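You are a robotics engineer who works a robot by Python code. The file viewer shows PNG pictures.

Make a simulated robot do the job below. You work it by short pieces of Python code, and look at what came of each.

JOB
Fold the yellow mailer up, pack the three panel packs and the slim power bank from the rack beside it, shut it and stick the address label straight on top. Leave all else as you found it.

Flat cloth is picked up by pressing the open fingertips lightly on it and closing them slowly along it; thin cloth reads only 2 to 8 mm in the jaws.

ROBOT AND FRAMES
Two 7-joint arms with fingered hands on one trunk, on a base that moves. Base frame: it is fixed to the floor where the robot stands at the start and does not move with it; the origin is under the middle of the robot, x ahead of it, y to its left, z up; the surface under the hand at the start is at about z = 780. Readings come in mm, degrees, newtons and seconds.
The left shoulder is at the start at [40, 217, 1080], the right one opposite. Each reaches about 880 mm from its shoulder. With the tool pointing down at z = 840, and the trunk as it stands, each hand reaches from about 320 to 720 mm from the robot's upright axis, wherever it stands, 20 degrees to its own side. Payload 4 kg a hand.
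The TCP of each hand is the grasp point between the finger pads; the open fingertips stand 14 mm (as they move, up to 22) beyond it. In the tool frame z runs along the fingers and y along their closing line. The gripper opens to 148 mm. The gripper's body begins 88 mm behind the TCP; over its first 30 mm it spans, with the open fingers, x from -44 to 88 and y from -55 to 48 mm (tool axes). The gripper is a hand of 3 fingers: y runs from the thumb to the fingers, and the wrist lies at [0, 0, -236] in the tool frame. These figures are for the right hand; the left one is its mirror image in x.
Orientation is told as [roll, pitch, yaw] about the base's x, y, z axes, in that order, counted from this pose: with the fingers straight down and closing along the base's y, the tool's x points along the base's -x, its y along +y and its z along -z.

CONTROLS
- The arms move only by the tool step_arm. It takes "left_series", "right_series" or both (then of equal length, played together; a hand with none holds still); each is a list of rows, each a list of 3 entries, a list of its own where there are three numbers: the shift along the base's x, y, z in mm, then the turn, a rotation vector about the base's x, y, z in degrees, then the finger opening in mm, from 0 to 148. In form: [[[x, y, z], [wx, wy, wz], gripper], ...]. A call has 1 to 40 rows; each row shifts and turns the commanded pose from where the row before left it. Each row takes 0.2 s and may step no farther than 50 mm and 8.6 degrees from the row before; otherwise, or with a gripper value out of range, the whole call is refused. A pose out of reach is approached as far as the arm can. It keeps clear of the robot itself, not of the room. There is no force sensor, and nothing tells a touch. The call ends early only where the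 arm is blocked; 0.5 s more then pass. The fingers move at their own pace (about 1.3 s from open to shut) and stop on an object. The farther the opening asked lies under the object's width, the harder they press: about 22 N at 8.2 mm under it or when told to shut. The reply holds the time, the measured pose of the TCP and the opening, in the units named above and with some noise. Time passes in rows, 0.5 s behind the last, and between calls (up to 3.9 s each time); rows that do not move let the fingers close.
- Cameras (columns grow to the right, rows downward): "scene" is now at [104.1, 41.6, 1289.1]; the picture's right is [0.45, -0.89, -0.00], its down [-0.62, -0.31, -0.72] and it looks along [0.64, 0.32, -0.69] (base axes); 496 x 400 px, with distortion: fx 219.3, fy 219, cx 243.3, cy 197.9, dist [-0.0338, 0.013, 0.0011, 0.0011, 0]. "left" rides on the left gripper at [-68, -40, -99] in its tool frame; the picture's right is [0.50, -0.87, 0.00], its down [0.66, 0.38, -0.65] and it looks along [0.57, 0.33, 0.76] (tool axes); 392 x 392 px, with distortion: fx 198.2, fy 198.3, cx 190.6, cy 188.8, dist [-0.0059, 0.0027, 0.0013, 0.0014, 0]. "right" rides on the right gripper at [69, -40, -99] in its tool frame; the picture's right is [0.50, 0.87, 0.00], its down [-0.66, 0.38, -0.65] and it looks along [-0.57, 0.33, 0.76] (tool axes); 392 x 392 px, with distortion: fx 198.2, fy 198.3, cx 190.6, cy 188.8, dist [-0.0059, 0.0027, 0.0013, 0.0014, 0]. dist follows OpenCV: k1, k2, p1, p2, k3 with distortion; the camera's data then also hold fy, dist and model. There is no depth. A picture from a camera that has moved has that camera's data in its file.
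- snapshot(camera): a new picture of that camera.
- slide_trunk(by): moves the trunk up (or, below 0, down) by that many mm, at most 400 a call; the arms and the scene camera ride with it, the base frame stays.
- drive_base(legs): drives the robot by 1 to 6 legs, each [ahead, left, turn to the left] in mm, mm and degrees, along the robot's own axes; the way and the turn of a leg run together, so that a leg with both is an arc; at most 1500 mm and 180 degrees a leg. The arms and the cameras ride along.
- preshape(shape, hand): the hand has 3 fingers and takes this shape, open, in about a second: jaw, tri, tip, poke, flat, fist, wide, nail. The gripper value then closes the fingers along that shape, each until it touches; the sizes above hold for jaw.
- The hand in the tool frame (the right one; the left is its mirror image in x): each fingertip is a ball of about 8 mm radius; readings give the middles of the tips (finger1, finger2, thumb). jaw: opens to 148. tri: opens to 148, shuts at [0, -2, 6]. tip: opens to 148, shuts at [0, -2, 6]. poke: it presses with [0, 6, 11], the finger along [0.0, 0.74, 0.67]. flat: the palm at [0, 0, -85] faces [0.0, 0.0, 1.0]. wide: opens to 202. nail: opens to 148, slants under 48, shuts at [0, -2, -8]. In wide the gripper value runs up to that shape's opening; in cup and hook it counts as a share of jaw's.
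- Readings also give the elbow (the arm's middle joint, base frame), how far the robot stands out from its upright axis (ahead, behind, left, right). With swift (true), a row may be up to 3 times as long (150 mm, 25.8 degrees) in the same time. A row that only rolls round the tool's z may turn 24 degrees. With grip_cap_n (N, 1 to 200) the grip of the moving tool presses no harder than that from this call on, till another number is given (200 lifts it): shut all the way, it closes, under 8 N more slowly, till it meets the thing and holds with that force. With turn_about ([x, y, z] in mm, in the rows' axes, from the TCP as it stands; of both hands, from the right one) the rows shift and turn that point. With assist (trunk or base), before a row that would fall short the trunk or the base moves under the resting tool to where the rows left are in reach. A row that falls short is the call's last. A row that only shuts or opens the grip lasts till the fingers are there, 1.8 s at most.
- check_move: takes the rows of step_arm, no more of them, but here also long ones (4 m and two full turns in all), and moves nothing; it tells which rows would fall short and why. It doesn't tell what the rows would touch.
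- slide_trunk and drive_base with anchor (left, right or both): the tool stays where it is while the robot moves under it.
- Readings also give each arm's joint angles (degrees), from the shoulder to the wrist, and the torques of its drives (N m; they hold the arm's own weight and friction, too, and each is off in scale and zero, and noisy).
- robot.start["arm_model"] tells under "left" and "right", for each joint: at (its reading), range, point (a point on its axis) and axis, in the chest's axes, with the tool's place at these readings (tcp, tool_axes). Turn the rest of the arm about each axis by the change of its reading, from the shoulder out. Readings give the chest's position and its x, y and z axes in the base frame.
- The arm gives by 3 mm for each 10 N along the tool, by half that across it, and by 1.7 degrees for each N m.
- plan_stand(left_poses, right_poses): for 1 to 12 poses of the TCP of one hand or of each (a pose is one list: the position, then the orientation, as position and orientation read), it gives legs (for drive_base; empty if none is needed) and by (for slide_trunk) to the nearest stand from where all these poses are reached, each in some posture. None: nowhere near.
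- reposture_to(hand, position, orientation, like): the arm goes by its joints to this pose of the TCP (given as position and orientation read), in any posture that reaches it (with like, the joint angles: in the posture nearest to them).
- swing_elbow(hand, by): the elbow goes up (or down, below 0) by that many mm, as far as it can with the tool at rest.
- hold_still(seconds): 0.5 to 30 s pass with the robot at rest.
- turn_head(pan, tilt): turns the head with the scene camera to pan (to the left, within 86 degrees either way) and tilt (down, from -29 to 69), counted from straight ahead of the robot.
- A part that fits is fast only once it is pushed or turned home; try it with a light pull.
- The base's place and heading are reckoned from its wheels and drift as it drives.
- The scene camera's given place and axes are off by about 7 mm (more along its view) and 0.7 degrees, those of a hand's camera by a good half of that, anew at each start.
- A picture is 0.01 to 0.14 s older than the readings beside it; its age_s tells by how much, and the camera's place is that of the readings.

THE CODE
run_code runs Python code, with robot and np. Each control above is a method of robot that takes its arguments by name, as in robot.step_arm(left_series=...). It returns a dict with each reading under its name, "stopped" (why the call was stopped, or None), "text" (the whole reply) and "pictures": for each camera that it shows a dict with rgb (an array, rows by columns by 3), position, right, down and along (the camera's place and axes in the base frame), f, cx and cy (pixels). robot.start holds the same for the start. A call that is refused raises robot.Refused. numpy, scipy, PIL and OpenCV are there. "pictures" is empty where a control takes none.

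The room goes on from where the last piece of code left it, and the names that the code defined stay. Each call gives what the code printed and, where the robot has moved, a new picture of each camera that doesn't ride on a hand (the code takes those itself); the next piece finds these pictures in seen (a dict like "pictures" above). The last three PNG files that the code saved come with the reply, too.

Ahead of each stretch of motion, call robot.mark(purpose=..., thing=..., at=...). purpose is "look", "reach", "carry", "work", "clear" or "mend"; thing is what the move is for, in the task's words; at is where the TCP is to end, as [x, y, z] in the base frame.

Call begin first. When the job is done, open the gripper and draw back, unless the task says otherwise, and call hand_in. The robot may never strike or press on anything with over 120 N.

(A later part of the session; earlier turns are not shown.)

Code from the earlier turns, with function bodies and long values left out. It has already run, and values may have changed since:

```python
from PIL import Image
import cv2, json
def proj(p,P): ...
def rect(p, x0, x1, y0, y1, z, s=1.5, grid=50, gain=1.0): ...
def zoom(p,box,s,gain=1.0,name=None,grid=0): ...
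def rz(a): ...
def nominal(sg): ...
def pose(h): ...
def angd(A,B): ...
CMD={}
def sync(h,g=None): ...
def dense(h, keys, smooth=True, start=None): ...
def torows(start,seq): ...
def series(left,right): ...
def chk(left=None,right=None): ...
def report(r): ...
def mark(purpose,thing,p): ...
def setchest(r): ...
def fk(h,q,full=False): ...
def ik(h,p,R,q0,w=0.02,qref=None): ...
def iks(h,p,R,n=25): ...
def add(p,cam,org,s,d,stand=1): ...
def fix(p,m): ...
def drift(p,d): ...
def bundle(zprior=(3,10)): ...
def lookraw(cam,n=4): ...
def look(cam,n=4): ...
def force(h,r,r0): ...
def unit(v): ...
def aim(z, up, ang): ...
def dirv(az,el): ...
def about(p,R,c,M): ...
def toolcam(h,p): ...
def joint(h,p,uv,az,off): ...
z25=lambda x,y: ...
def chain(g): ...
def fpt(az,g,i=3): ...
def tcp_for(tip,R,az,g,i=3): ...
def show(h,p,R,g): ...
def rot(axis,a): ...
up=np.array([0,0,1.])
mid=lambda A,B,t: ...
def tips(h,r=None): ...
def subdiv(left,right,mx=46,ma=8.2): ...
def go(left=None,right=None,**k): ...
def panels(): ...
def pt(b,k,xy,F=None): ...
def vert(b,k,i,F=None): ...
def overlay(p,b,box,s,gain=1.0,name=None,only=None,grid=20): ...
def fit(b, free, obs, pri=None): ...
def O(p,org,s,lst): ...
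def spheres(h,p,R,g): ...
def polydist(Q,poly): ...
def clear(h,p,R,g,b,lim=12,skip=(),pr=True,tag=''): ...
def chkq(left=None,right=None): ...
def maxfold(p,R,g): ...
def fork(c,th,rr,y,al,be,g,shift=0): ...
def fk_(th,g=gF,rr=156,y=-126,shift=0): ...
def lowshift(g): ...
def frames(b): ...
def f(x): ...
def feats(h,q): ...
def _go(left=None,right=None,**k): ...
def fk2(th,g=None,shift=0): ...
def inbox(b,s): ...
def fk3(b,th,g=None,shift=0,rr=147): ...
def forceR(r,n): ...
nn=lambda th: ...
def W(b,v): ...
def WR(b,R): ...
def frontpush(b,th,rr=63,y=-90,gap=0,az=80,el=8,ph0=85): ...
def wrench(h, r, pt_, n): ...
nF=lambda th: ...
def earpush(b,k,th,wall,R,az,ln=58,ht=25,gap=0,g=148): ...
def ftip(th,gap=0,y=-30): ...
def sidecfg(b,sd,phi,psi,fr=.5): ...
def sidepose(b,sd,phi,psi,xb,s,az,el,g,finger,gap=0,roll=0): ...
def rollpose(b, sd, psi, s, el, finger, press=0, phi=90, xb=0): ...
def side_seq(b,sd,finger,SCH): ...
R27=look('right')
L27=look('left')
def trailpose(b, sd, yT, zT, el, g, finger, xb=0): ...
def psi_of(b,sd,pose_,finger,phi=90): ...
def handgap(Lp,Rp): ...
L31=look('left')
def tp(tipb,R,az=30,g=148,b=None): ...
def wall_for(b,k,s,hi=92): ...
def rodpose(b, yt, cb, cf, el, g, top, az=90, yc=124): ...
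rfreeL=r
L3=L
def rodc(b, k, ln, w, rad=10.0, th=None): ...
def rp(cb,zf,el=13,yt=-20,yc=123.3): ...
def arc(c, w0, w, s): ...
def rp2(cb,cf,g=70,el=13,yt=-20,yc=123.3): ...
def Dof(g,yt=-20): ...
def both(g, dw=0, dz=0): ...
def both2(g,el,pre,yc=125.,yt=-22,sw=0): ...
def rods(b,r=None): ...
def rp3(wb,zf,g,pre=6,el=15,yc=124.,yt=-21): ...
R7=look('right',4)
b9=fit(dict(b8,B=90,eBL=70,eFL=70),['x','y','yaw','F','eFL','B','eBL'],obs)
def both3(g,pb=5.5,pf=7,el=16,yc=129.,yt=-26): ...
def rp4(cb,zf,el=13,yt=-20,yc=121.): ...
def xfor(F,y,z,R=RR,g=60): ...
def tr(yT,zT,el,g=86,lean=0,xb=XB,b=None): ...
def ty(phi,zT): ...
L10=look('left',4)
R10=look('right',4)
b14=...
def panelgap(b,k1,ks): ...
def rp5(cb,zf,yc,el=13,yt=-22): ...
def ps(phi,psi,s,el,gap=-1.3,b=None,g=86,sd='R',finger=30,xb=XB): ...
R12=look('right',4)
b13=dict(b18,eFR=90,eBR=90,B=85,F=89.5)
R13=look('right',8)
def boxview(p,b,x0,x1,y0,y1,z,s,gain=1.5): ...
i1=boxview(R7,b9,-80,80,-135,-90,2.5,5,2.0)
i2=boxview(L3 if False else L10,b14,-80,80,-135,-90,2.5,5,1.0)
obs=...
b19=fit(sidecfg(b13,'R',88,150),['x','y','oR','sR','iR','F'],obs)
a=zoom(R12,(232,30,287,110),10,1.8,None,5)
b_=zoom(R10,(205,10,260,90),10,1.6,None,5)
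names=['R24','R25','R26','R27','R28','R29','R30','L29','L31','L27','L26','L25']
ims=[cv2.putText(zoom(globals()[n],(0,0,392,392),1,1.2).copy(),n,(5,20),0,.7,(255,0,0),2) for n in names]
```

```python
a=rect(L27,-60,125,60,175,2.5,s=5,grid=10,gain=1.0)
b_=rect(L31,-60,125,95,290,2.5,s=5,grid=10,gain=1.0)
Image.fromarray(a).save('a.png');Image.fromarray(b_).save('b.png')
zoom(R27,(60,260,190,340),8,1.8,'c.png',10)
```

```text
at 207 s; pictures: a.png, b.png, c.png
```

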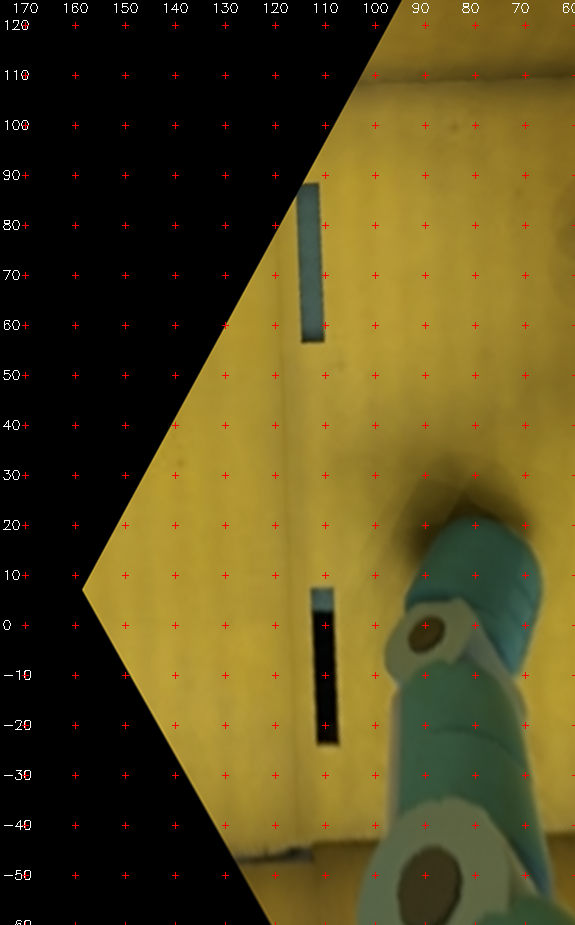

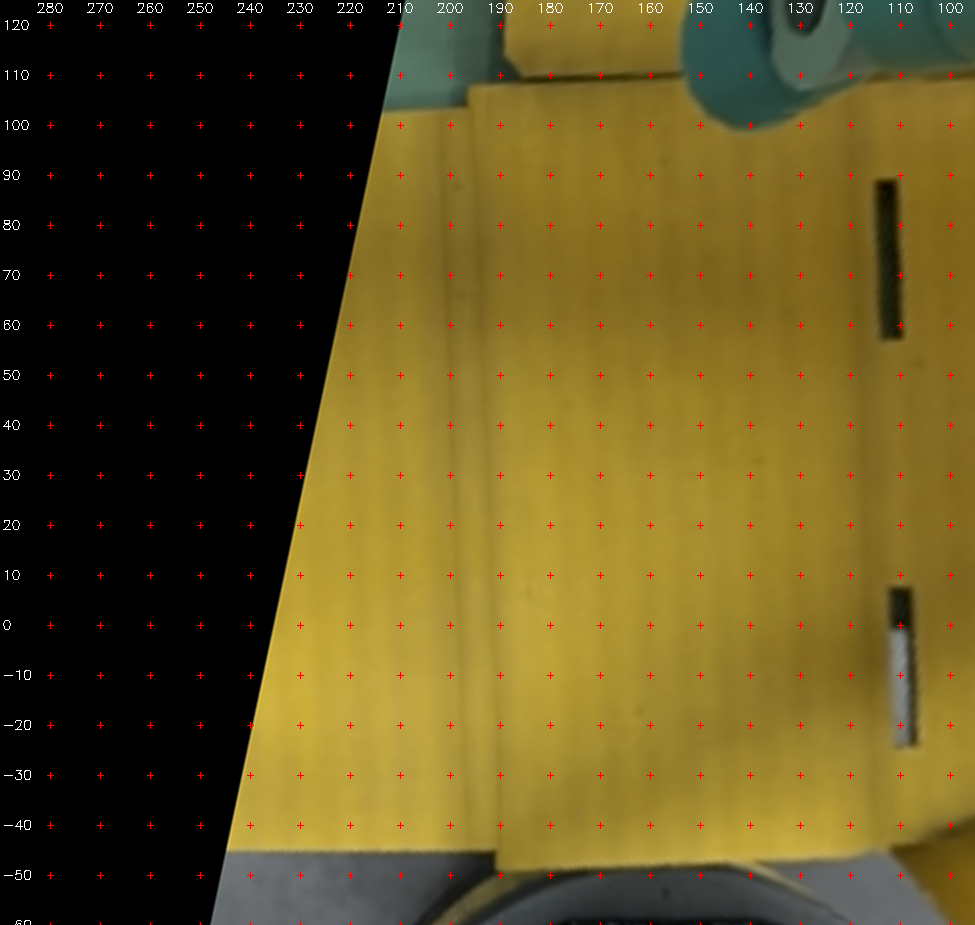

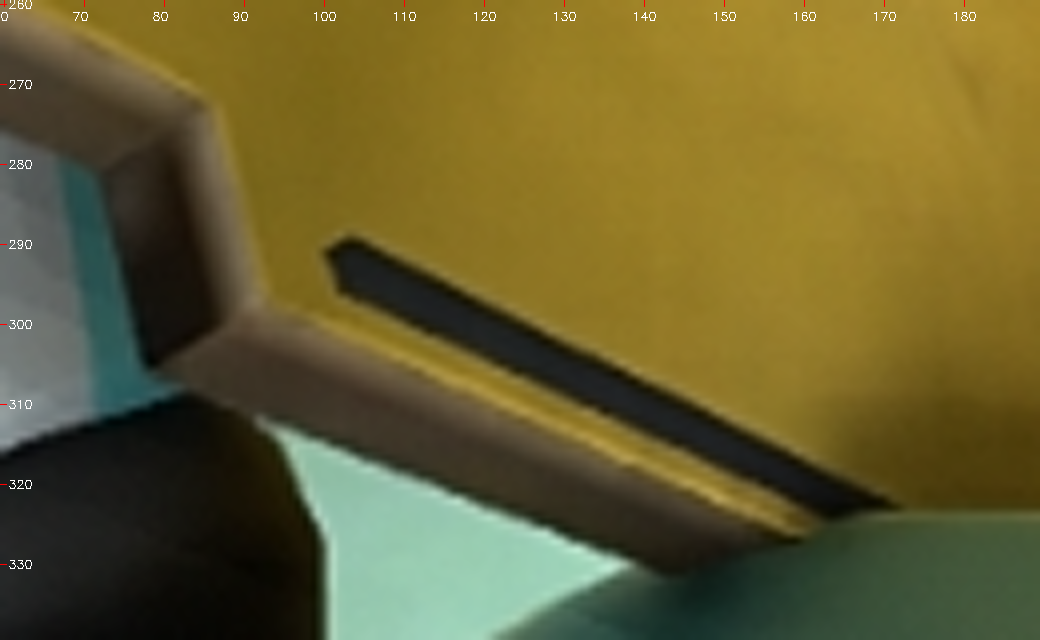

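```python
T5=[(54,32,90),(46,29,90),(38,25,90),(30,21,90),(24,19,90),(18,19,90),(10,19,90),(0,19,90)]
Q=[tr(128.5,zT,el,g=max(g,16),lean=3)[:2]+(g,) for g,zT,el in T5]
mark('work','right side wall of the mailer',Q[-1][0])
r=go(None,Q+[Q[-1]],grip_cap_n=30); print('L',force('left',r,rfreeL))
Ra=look('right',8);La=look('left',8)
print(np.round((tips('right')-[b13['x'],b13['y'],0])@rz(b13['yaw']),1))
zoom(Ra,(40,0,320,300),3.3,1.8,'r.png',20)
zoom(Ra,(140,60,220,160),9,2.2,'b.png',5)
zoom(Ra,(40,95,120,165),11,2.0,'a.png',5)
```

```text
t 210.2 stopped: None
left at [ 42.6 100.1  99.3] err [ 0.5 -0.5  5.7] rot err [ 0.8  0.4 -0. ] gap 45.3 
   tips [[-26.3, 15.9, 6.6], [25.9, 15.8, 6.5], [-0.5, -32.1, 6.9]] 
   q [64.0, 51.2, -76.8, 93.8, -44.7, 57.0, 16.5] tau [9.86, 4.04, 1.41, 0.04, -1.5, -0.41, -0.24] elbow [-181.9  488.3  198.5]
right at [  38.2 -105.2   23.6] err [ 2.1 -1.  -1.4] rot err [-0.1  0.  -0.1] gap 23.4 
   tips [[12.2, 8.0, 3.0], [-6.5, 0.8, -1.1], [-0.8, -11.1, 2.2]] 
   q [76.1, 28.8, -77.7, 104.4, 117.5, -120.3, 83.3] tau [15.91, 1.36, 5.63, 0.6, -0.03, -0.03, 0.09] elbow [ -81.8 -362.5  227.4]
L [ 0.8  2.  13.6]
[[  -3.2 -107.    20.6]
 [  -0.3 -126.8   24.9]
 [ -13.3 -127.8   20.9]]
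at 210 s; pictures: scene, r.png, b.png, a.png
```

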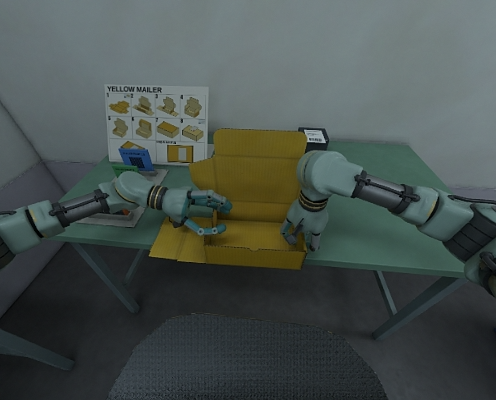

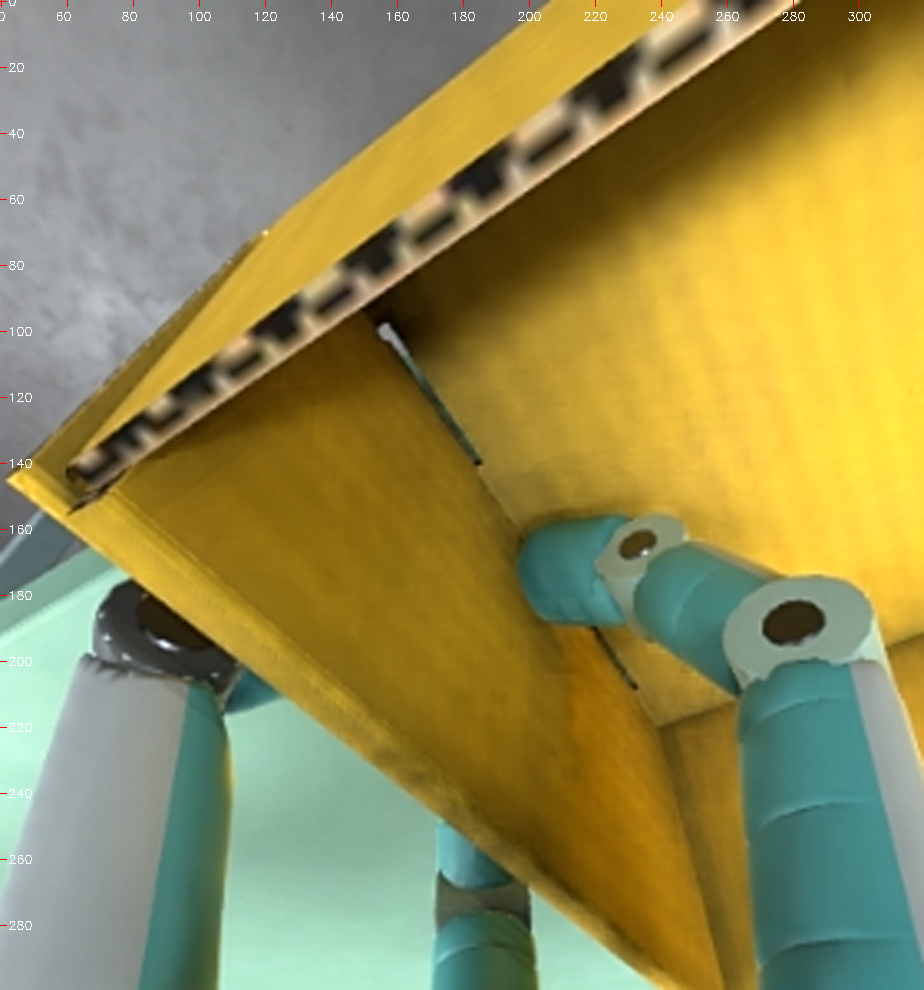

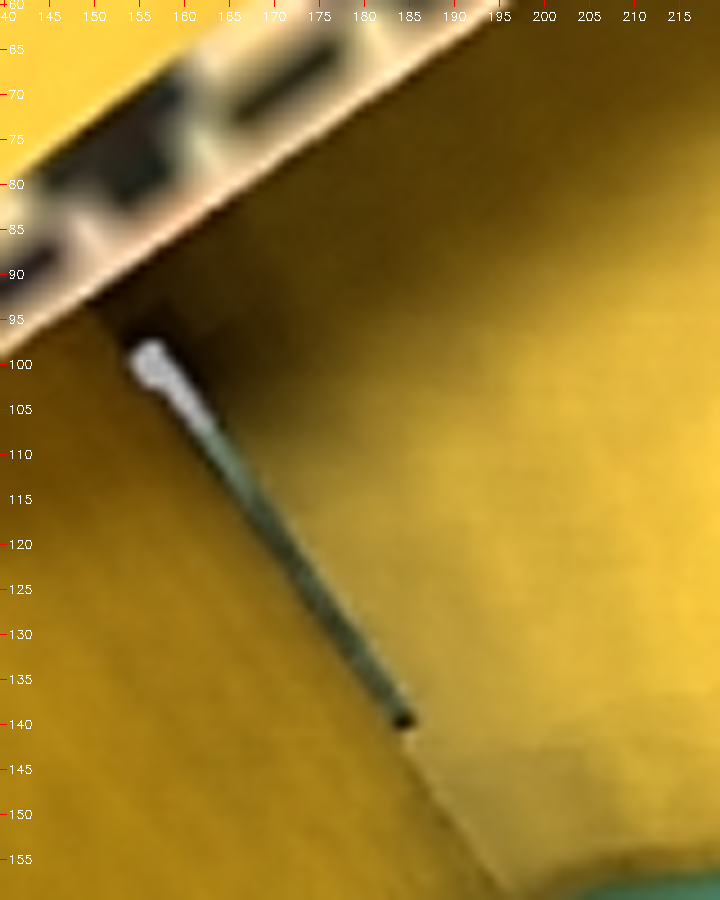

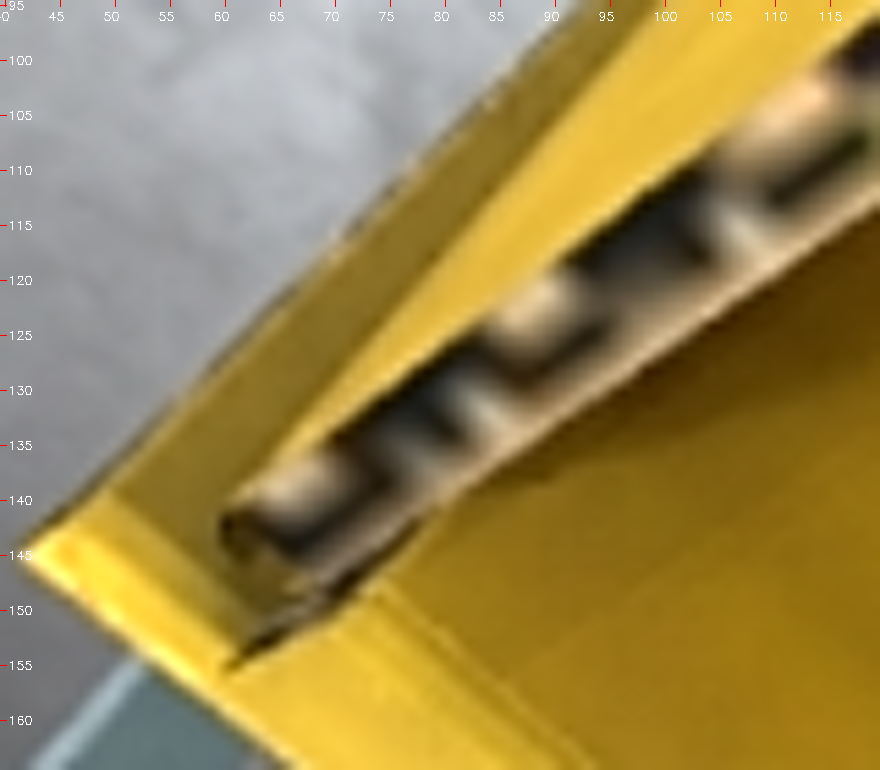

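```python
p0,R0,g0=CMD['right']
Q=[(p0,R0,0)]*2+[(p0-up*d,R0,0) for d in (1.5,3,4.5,5)]
r=go(None,Q,grip_cap_n=4.5)
Rb_=look('right',8)
print(np.round((tips('right')-[b13['x'],b13['y'],0])@rz(b13['yaw']),1))
zoom(Rb_,(140,60,220,160),9,2.2,'b.png',5)
zoom(Rb_,(25,105,105,175),11,2.0,'a.png',5)
```

```text
t 212.1 stopped: None
left at [ 42.3 100.2  99.1] err [ 0.3 -0.4  5.6] rot err [ 0.8  0.3 -0. ] gap 47.2 
   tips [[-26.3, 15.9, 6.6], [25.9, 15.8, 6.5], [0.0, -30.5, 4.9]] 
   q [64.0, 51.2, -76.8, 93.8, -44.7, 57.0, 16.4] tau [9.99, 4.31, 1.7, 0.08, -1.4, -0.39, -0.25] elbow [-181.9  488.3  198.5]
right at [  38.2 -105.    20.2] err [ 2.2 -0.8  0.2] rot err [-0.1 -0.1 -0.1] gap 22.3 
   tips [[13.1, 8.1, 3.9], [-11.5, 6.2, 2.9], [0.2, -14.6, 4.1]] 
   q [75.6, 28.8, -77.7, 104.3, 116.7, -120.0, 83.2] tau [14.21, 1.56, 4.56, 0.85, 0.13, -0.14, 0.02] elbow [ -84.5 -361.6  225.8]
[[  -3.5 -106.    16.3]
 [   7.1 -128.3   17.9]
 [ -16.7 -128.5   15.5]]
at 212 s; pictures: scene, b.png, a.png
```

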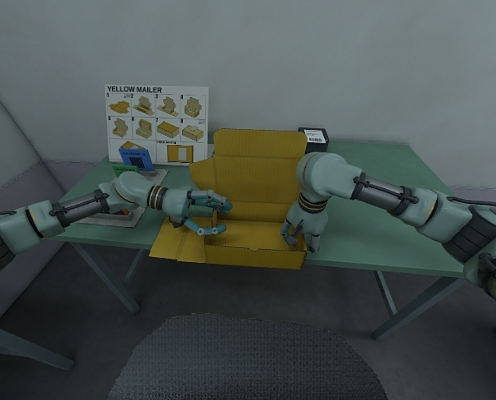

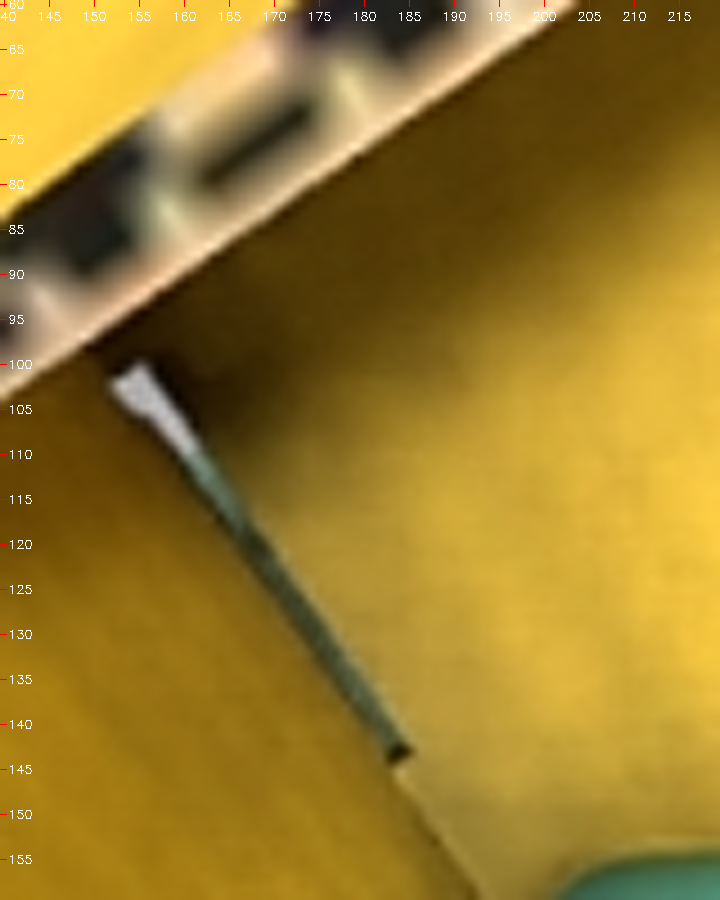

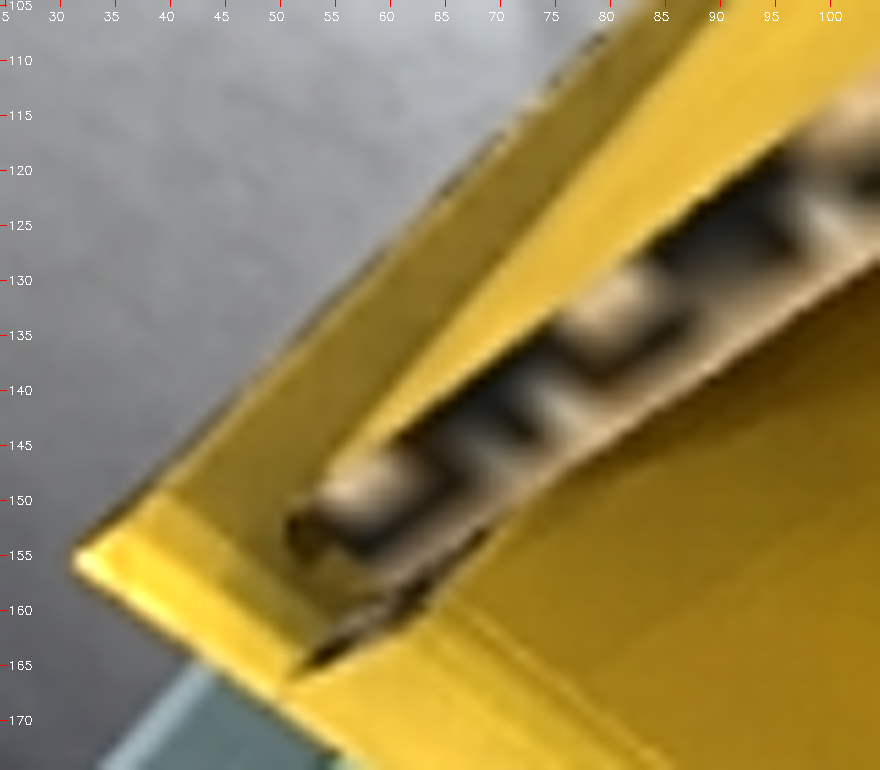

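```python
p0,R0,g0=CMD['right']
Q=[(p0,R0,g) for g in (22,26,30,34)]
mark('work','right side wall of the mailer',Q[-1][0])
r=go(None,Q)
Rc=look('right',8)
print(np.round((tips('right')-[b13['x'],b13['y'],0])@rz(b13['yaw']),1))
zoom(Rc,(140,60,240,220),6,2.2,'b.png',5)
zoom(Rc,(15,105,105,185),10,2.0,'a.png',5)
```

```text
t 213.8 stopped: None
left at [ 42.4 100.1  99.1] err [ 0.3 -0.6  5.6] rot err [ 0.8  0.4 -0. ] gap 45.5 
   tips [[-26.3, 15.9, 6.6], [25.9, 15.8, 6.5], [0.1, -31.2, 5.9]] 
   q [64.0, 51.2, -76.8, 93.8, -44.7, 57.0, 16.5] tau [9.71, 4.19, 1.82, 0.03, -1.47, -0.45, -0.28] elbow [-181.9  488.3  198.5]
right at [  38.  -105.2   19. ] err [ 1.9 -1.  -1. ] rot err [-0.  -0.  -0.1] gap 34.1 
   tips [[23.7, 13.7, 5.1], [-22.2, 13.2, 6.6], [-0.1, -24.8, 6.1]] 
   q [75.5, 28.9, -77.8, 104.4, 116.7, -119.9, 83.2] tau [15.72, 1.13, 5.46, 0.51, 0.05, -0.2, 0.02] elbow [ -84.5 -361.6  225.8]
[[  -4.1  -94.2   13.9]
 [  18.4 -134.3   13.6]
 [ -25.5 -134.    11.8]]
at 214 s; pictures: scene, b.png, a.png
```

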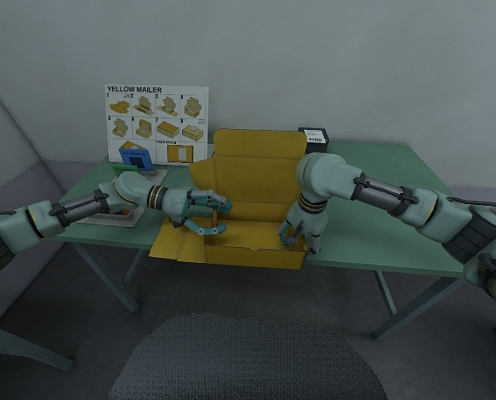

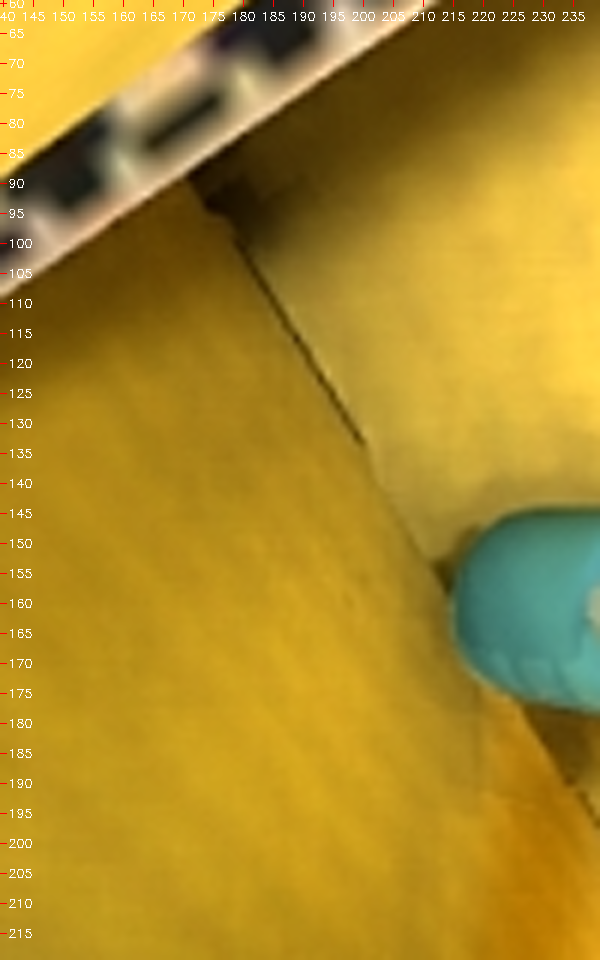

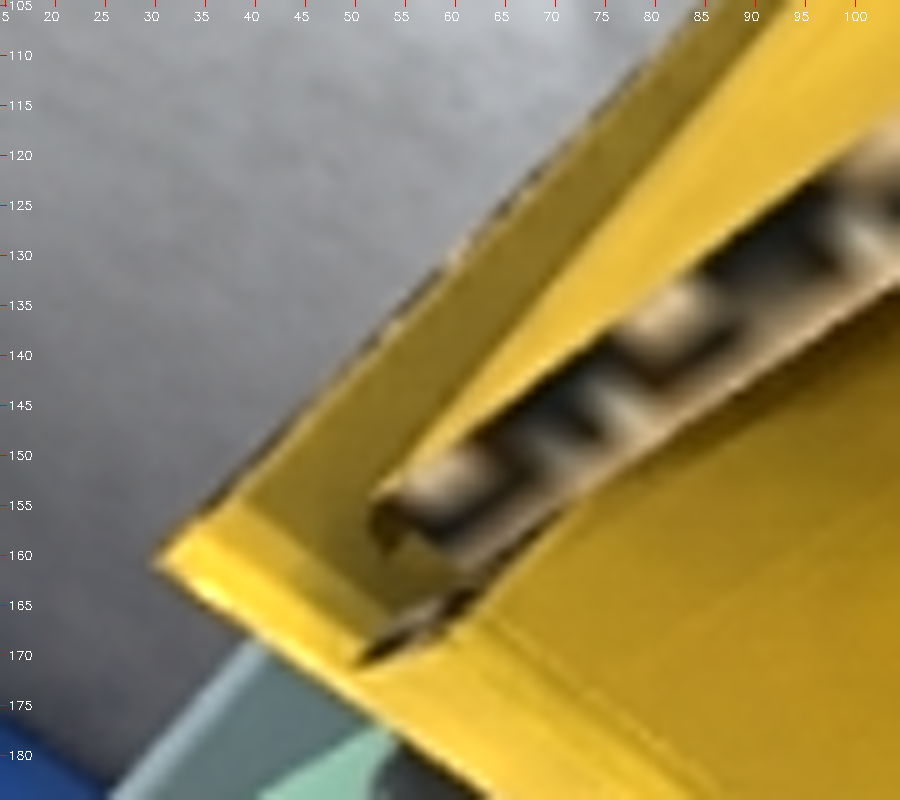

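```python
b20=sidecfg(dict(b13,x=40.8,y=15.2),'R',90,180)
def pin(zT,lean,xb,g,gg=None,yT=128.0): return tr(yT,zT,90,g=gg or g,lean=lean,xb=xb,b=b20)[:2]+(g,)
Q=[pin(19,8,-1,34,yT=133),pin(25,15,5,34,yT=133),pin(30,22,11,30,yT=131.5),pin(31,27,14,22,yT=129),pin(31,30,15,12,16),pin(29,30,15,0,16),pin(27,30,15,0,16)]
Q2=[pin(z,30,15,0,16) for z in (24.5,22,20,18)]
for q in Q+Q2: clear('right',q[0],q[1],max(q[2],16),b20,lim=12,skip=['eFR','eBR'])
print(chkq(None,Q+Q2))
```

```text
right [  41. -105.   25.] {'base': 'f30_tip 7', 'oR': 'f-90_tip 5', 'iR': 'f30_tip 5', 'table': 'f-90_tip 7'}
 right [  46. -105.   31.] {'oR': 'f-90_tip 5', 'iR': 'f30_tip 5', 'table': 'f-90_tip 10'}
 right [  52. -105.   36.] {'oR': 'f-90_tip 3', 'iR': 'f30_tip 4'}
 right [  54. -104.   36.] {'oR': 'f-90_tip 1', 'sR': 'f150_mid 10', 'iR': 'f30_tip 0'}
 right [  55. -105.   36.] {'oR': 'f-90_tip -0', 'sR': 'f150_mid 10', 'iR': 'f30_tip -3'}
 right [  55. -105.   34.] {'oR': 'f150_tip -0', 'sR': 'f150_mid 10', 'iR': 'f30_tip -3'}
 right [  55. -105.   32.] {'base': 'f-90_tip 11', 'F': 'cam 11', 'oR': 'f150_tip -0', 'sR': 'body 9', 'iR': 'f30_tip -3', 'table': 'f-90_tip 11'}
 right [  55. -105.   30.] {'base': 'f-90_tip 9', 'F': 'body 10', 'oR': 'f150_tip -0', 'sR': 'body 7', 'iR': 'f30_tip -3', 'table': 'f-90_tip 9'}
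 right [  55. -105.   27.] {'base': 'f-90_tip 7', 'F': 'body 8', 'oR': 'f-90_tip -0', 'sR': 'body 4', 'iR': 'f30_tip -3', 'table': 'f-90_tip 6'}
 right [  55. -105.   25.] {'base': 'f-90_tip 5', 'F': 'body 6', 'oR': 'f150_tip -0', 'sR': 'body 3', 'iR': 'f30_tip -3', 'table': 'f-90_tip 4'}
 right [  55. -105.   23.] {'base': 'f-90_tip 4', 'F': 'body 4', 'oR': 'f150_tip -0', 'sR': 'body 1', 'iR': 'f30_tip -3', 'table': 'f-90_tip 2'}
every row is in reach
at 214 s; pictures: scene
```

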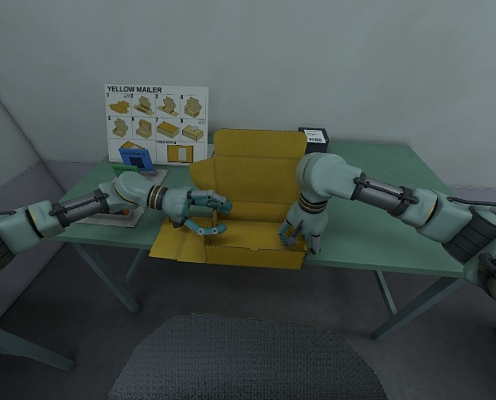

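```python
Q=[pin(21,8,-1,34,yT=133),pin(30,16,4,34,yT=133),pin(37,24,10,32,yT=132.5),pin(39,30,16,28,yT=131),pin(38,35,21,20,yT=128.8),pin(36,35,22,10,16),pin(34,35,22,0,16),pin(32,35,22,0,16)]
Q2=[pin(z,35,22,0,16) for z in (29,26,23,20)]
for q in Q+Q2: clear('right',q[0],q[1],max(q[2],16),b20,lim=9,skip=['eFR','eBR','oR','iR'])
Lp=[rp5((45.8,75.6),74.8,109)[0]]
mark('work','right side wall of the mailer',Q[-1][0])
r=go(Lp,Q,grip_cap_n=6); rfreeR=r
Rd=look('right',8);L=look('left',4)
print(np.round((tips('right')-[b20['x'],b20['y'],0])@rz(b20['yaw']),1))
overlay(Rd,b20,(0,0,392,392),2.5,1.4,'r.png',only=['oR','sR','iR','F'])
overlay(L,dict(b20,B=87.5,F=87.5),(0,0,392,250),2.5,name='l.png',only=['eFL','eBL','iR'])
```

```text
right [  41. -105.   27.] {'table': 'f-90_tip 9'}
 right [  45. -105.   36.] {}
 right [  51. -105.   42.] {}
 right [  56. -105.   44.] {}
 right [  60. -104.   43.] {'sR': 'f150_mid 9'}
 right [  61. -104.   41.] {'F': 'cam 9', 'sR': 'f150_mid 9'}
 right [  61. -104.   39.] {'F': 'cam 8', 'sR': 'body 9'}
 right [  61. -104.   37.] {'F': 'cam 7', 'sR': 'body 7'}
 right [  61. -104.   34.] {'F': 'cam 7', 'sR': 'body 4'}
 right [  61. -104.   31.] {'F': 'body 5', 'sR': 'body 1'}
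 right [  61. -104.   28.] {'base': 'f-90_tip 7', 'F': 'body 3', 'sR': 'body -2', 'table': 'f-90_tip 6'}
 right [  61. -104.   25.] {'base': 'f-90_tip 4', 'F': 'body 0', 'sR': 'body -5', 'table': 'f-90_tip 3'}
t 216.1 stopped: None
left at [39.6 99.5 98. ] err [ 0.2 -1.2  4.4] rot err [ 0.8 -0.6 -0.2] gap 48.0 
   tips [[-29.2, 15.6, 6.2], [25.9, 15.8, 6.5], [-0.6, -30.6, 5.7]] 
   q [64.1, 51.4, -76.9, 94.2, -44.5, 57.0, 17.3] tau [9.66, 4.43, 1.83, 0.07, -1.13, -0.18, 0.12] elbow [-183.8  488.8  195.4]
right at [  62.  -105.9   35.8] err [ 0.5 -1.4 -1.1] rot err [-0.1 -0.2 -0.1] gap 21.1 
   tips [[14.0, 9.3, 4.1], [-11.3, 6.1, 2.8], [0.3, -13.2, 3.4]] 
   q [68.8, 32.4, -78.1, 125.4, 81.2, -121.1, 94.7] tau [13.12, 3.13, 4.51, 0.64, -0.41, -0.47, -0.05] elbow [-102.8 -382.2  188.9]
[[  22.3 -104.6   33.1]
 [  29.6 -128.2   39.9]
 [  11.6 -127.8   26.4]]
at 216 s; pictures: scene, r.png, l.png
```

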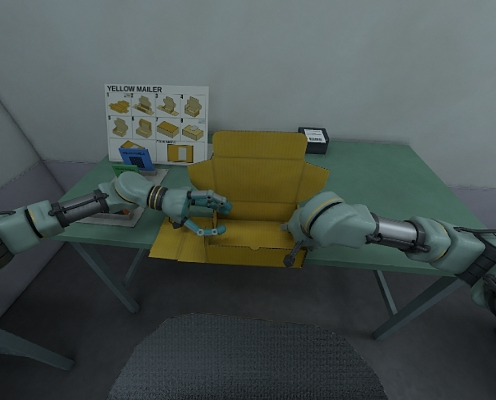

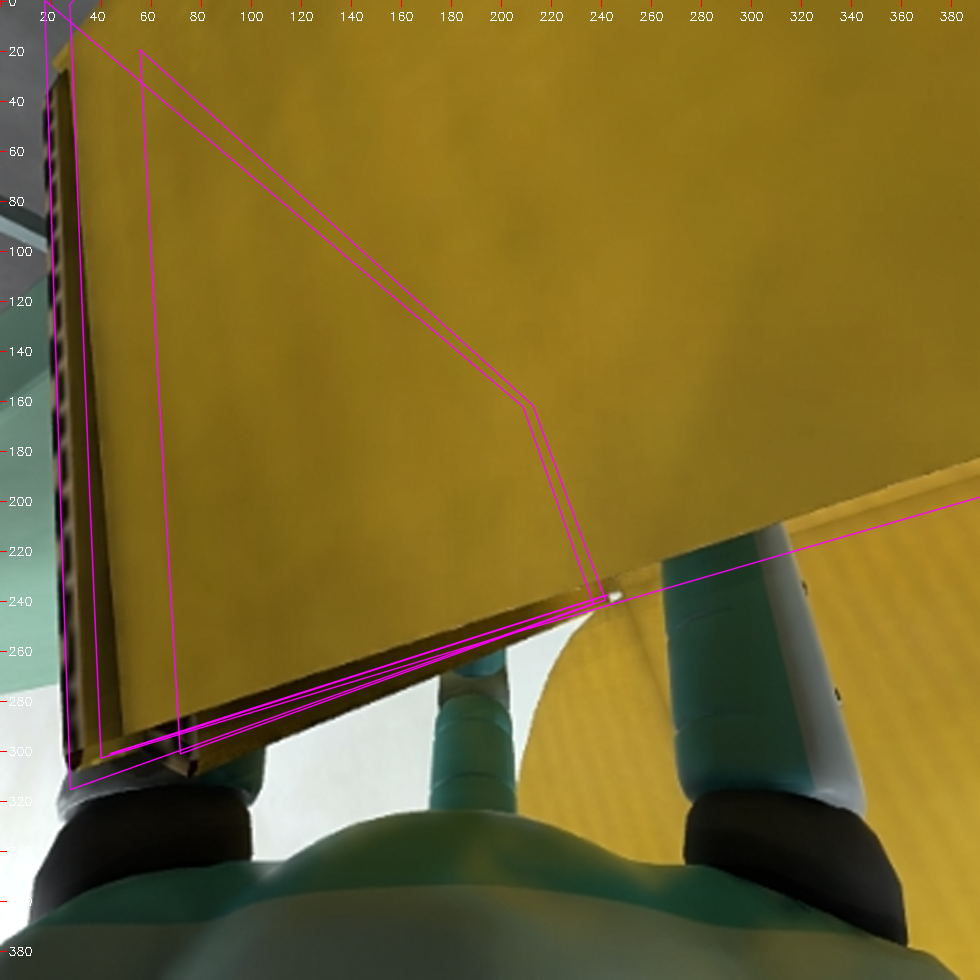

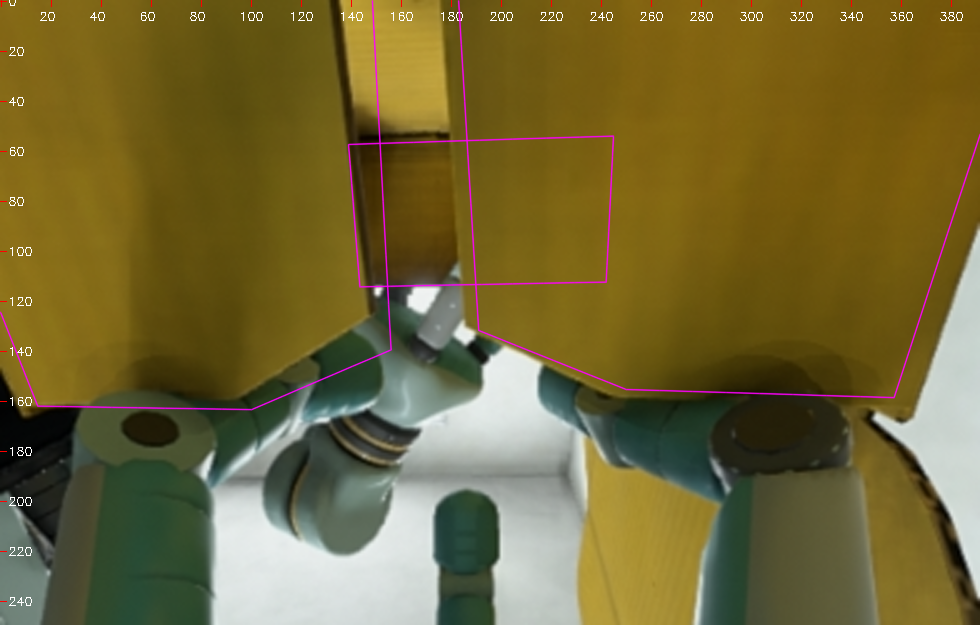

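```python
r=go(None,Q2[:3]+[Q2[2]])
print('R',force('right',r,rfreeR),'L',force('left',r,rfreeL))
Re=look('right',8)
print(np.round((tips('right')-[b20['x'],b20['y'],0])@rz(b20['yaw']),1))
a=zoom(Rd,(10,250,130,340),7,2.2,None,10);b_=zoom(Re,(0,290,120,392),7,2.2,None,10)
Image.fromarray(np.vstack([a,b_])).save('a.png')
zoom(Re,(0,0,392,392),2,1.4,'r.png')
```

```text
t 217.6 stopped: None
left at [39.2 99.4 97.6] err [-0.2 -1.3  4. ] rot err [ 0.7 -0.8 -0.1] gap 45.2 
   tips [[-26.9, 16.6, 5.7], [25.9, 15.8, 6.5], [-0.3, -31.0, 5.4]] 
   q [63.9, 51.4, -76.9, 94.3, -44.5, 56.8, 17.1] tau [10.16, 4.5, 2.31, -0.14, -0.94, -0.28, 0.23] elbow [-181.8  491.2  196.7]
right at [  63.9 -104.9   28.9] err [ 2.4 -0.5  1. ] rot err [ 0.1 -0.3 -0.2] gap 20.9 
   tips [[13.2, 9.7, 4.4], [-10.3, 4.6, 2.9], [0.2, -11.5, 2.7]] 
   q [67.6, 32.5, -78.1, 124.9, 79.3, -120.1, 93.7] tau [11.14, 2.53, 3.93, 0.59, 0.14, -0.33, 0.03] elbow [-107.2 -382.2  182. ]
R [1.4 0.4 1.9] L [ 1.   0.8 11. ]
[[  25.  -104.3   26.4]
 [  30.1 -127.2   31.8]
 [  14.3 -126.1   20.9]]
at 218 s; pictures: scene, a.png, r.png
```

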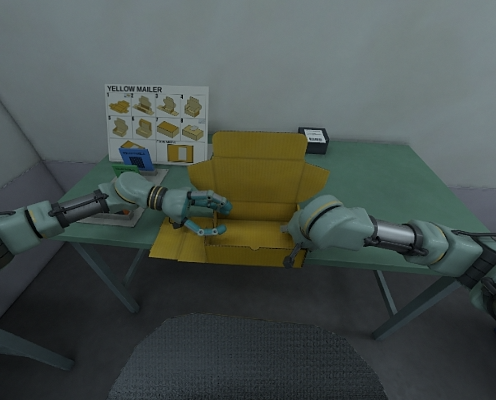

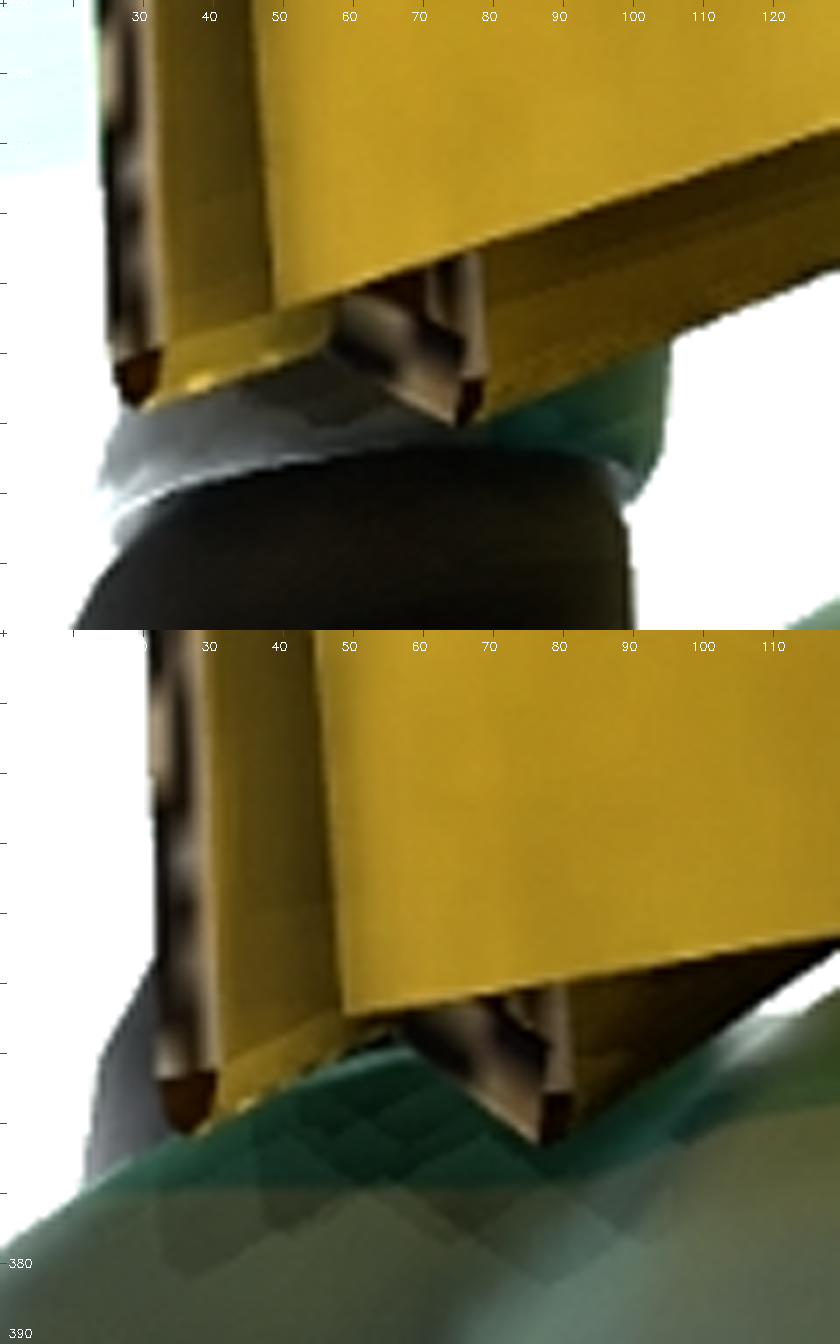

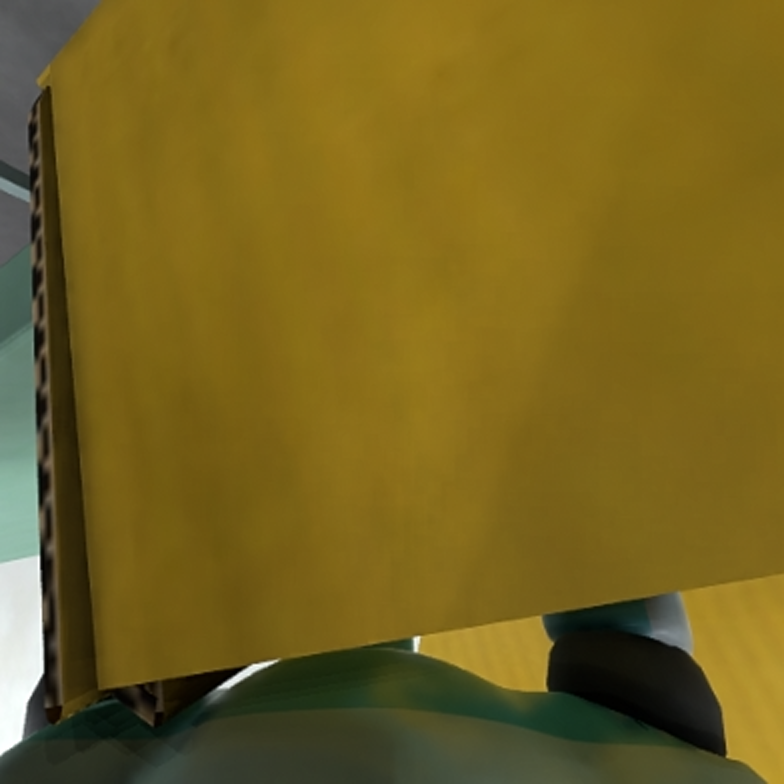

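```python
Q=[pin(z,35,21,0,16) for z in (20.5,18,16.5)]
r=go(None,Q+[Q[-1]])
print('R',force('right',r,rfreeR),'L',force('left',r,rfreeL))
Rf=look('right',8)
print(np.round((tips('right')-[b20['x'],b20['y'],0])@rz(b20['yaw']),1))
zoom(Rf,(0,290,140,392),7,2.2,'a.png',10)
zoom(Rf,(0,0,392,392),2,1.4,'r.png')
```

```text
t 218.7 stopped: None
left at [39.4 98.5 97.6] err [ 0.  -2.2  4. ] rot err [ 0.7 -0.8 -0.1] gap 46.3 
   tips [[-27.4, 14.9, 6.2], [25.9, 15.8, 6.5], [0.6, -30.1, 4.5]] 
   q [63.9, 51.4, -76.8, 94.4, -44.5, 56.8, 17.1] tau [10.57, 4.93, 2.18, -0.27, -0.99, -0.44, 0.28] elbow [-181.8  491.2  196.7]
right at [  63.1 -105.3   23.7] err [ 2.6 -0.9  2.3] rot err [ 0.1 -0.3 -0.1] gap 20.6 
   tips [[13.2, 9.7, 4.4], [-10.3, 4.6, 2.9], [0.2, -11.5, 2.7]] 
   q [66.9, 32.5, -78.3, 124.9, 78.2, -119.7, 93.5] tau [11.43, 2.51, 3.37, 1.0, 0.38, 0.0, -0.05] elbow [-111.2 -383.3  176.5]
R [ 2.4 -0.6  2.3] L [ 0.3  0.6 11.2]
[[  24.2 -104.6   21.2]
 [  29.3 -127.5   26.6]
 [  13.5 -126.5   15.7]]
at 219 s; pictures: scene, a.png, r.png
```

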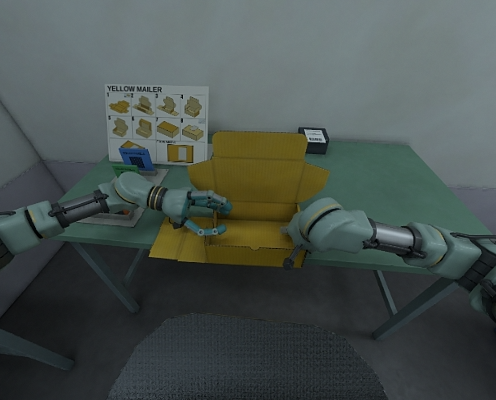

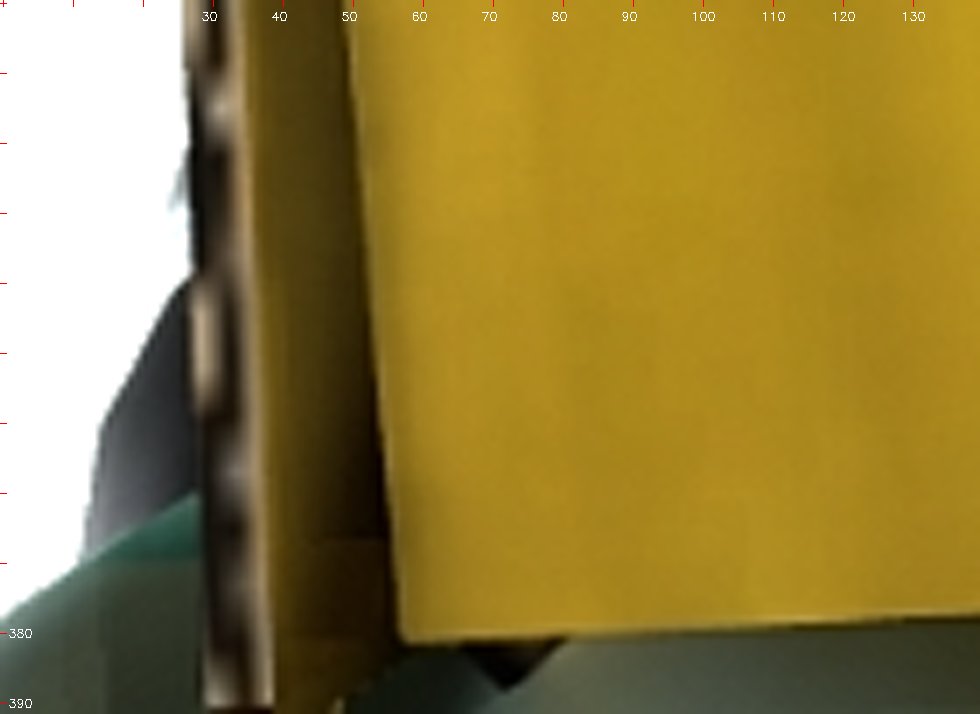

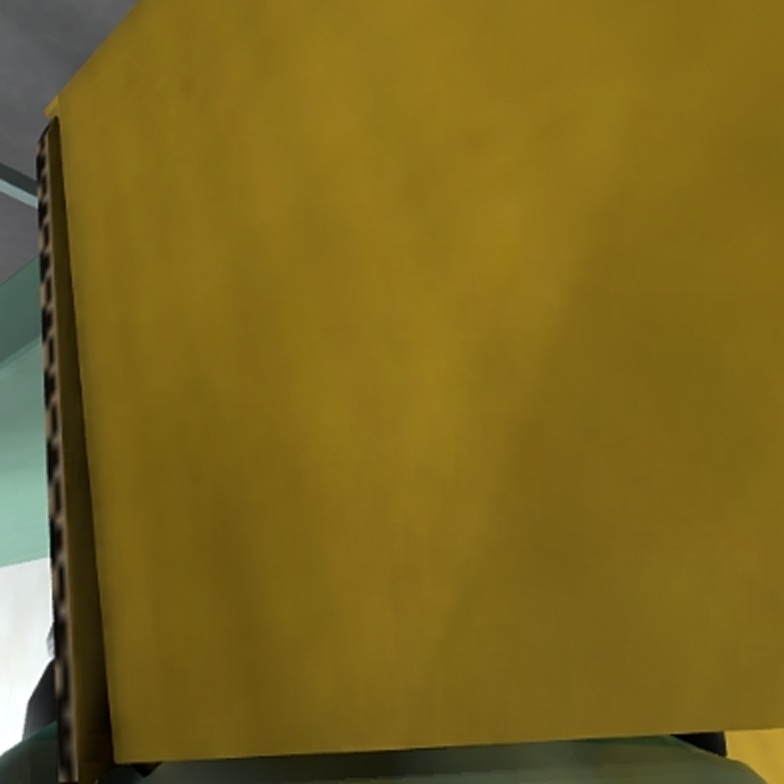

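```python
Q=[pin(z,35,21,0,16) for z in (14,11.5)]
r=go(None,Q+[Q[-1]])
print('R',force('right',r,rfreeR),'L',force('left',r,rfreeL))
Rg=look('right',8);L=look('left',8)
print(np.round((tips('right')-[b20['x'],b20['y'],0])@rz(b20['yaw']),1))
zoom(Rg,(0,290,140,392),7,2.2,'a.png',10)
zoom(L,(120,30,220,170),7,1.5,'l.png',10)
```

```text
t 219.5 stopped: None
left at [39.2 98.6 97.7] err [-0.2 -2.1  4.1] rot err [ 0.7 -0.9 -0.1] gap 46.2 
   tips [[-26.6, 14.6, 5.7], [25.9, 15.8, 6.5], [-0.4, -30.7, 5.9]] 
   q [63.9, 51.4, -76.8, 94.3, -44.5, 56.8, 17.0] tau [10.32, 3.74, 2.68, -0.46, -0.88, -0.22, 0.26] elbow [-181.8  491.2  196.7]
right at [  62.6 -105.1   20.3] err [ 2.1 -0.7  3.9] rot err [ 0.   0.1 -0.2] gap 20.6 
   tips [[13.2, 9.7, 4.4], [-10.3, 4.6, 2.9], [0.2, -11.5, 2.7]] 
   q [66.5, 32.4, -78.3, 124.3, 77.9, -119.3, 93.0] tau [9.6, 2.08, 2.1, 0.25, 0.79, 0.11, -0.03] elbow [-109.8 -382.6  177.3]
R [ 1.5 -0.5  6.5] L [ 1.   0.9 10.5]
[[  23.7 -104.4   17.7]
 [  28.8 -127.4   23.2]
 [  13.  -126.3   12.3]]
at 219 s; pictures: scene, a.png, l.png
```

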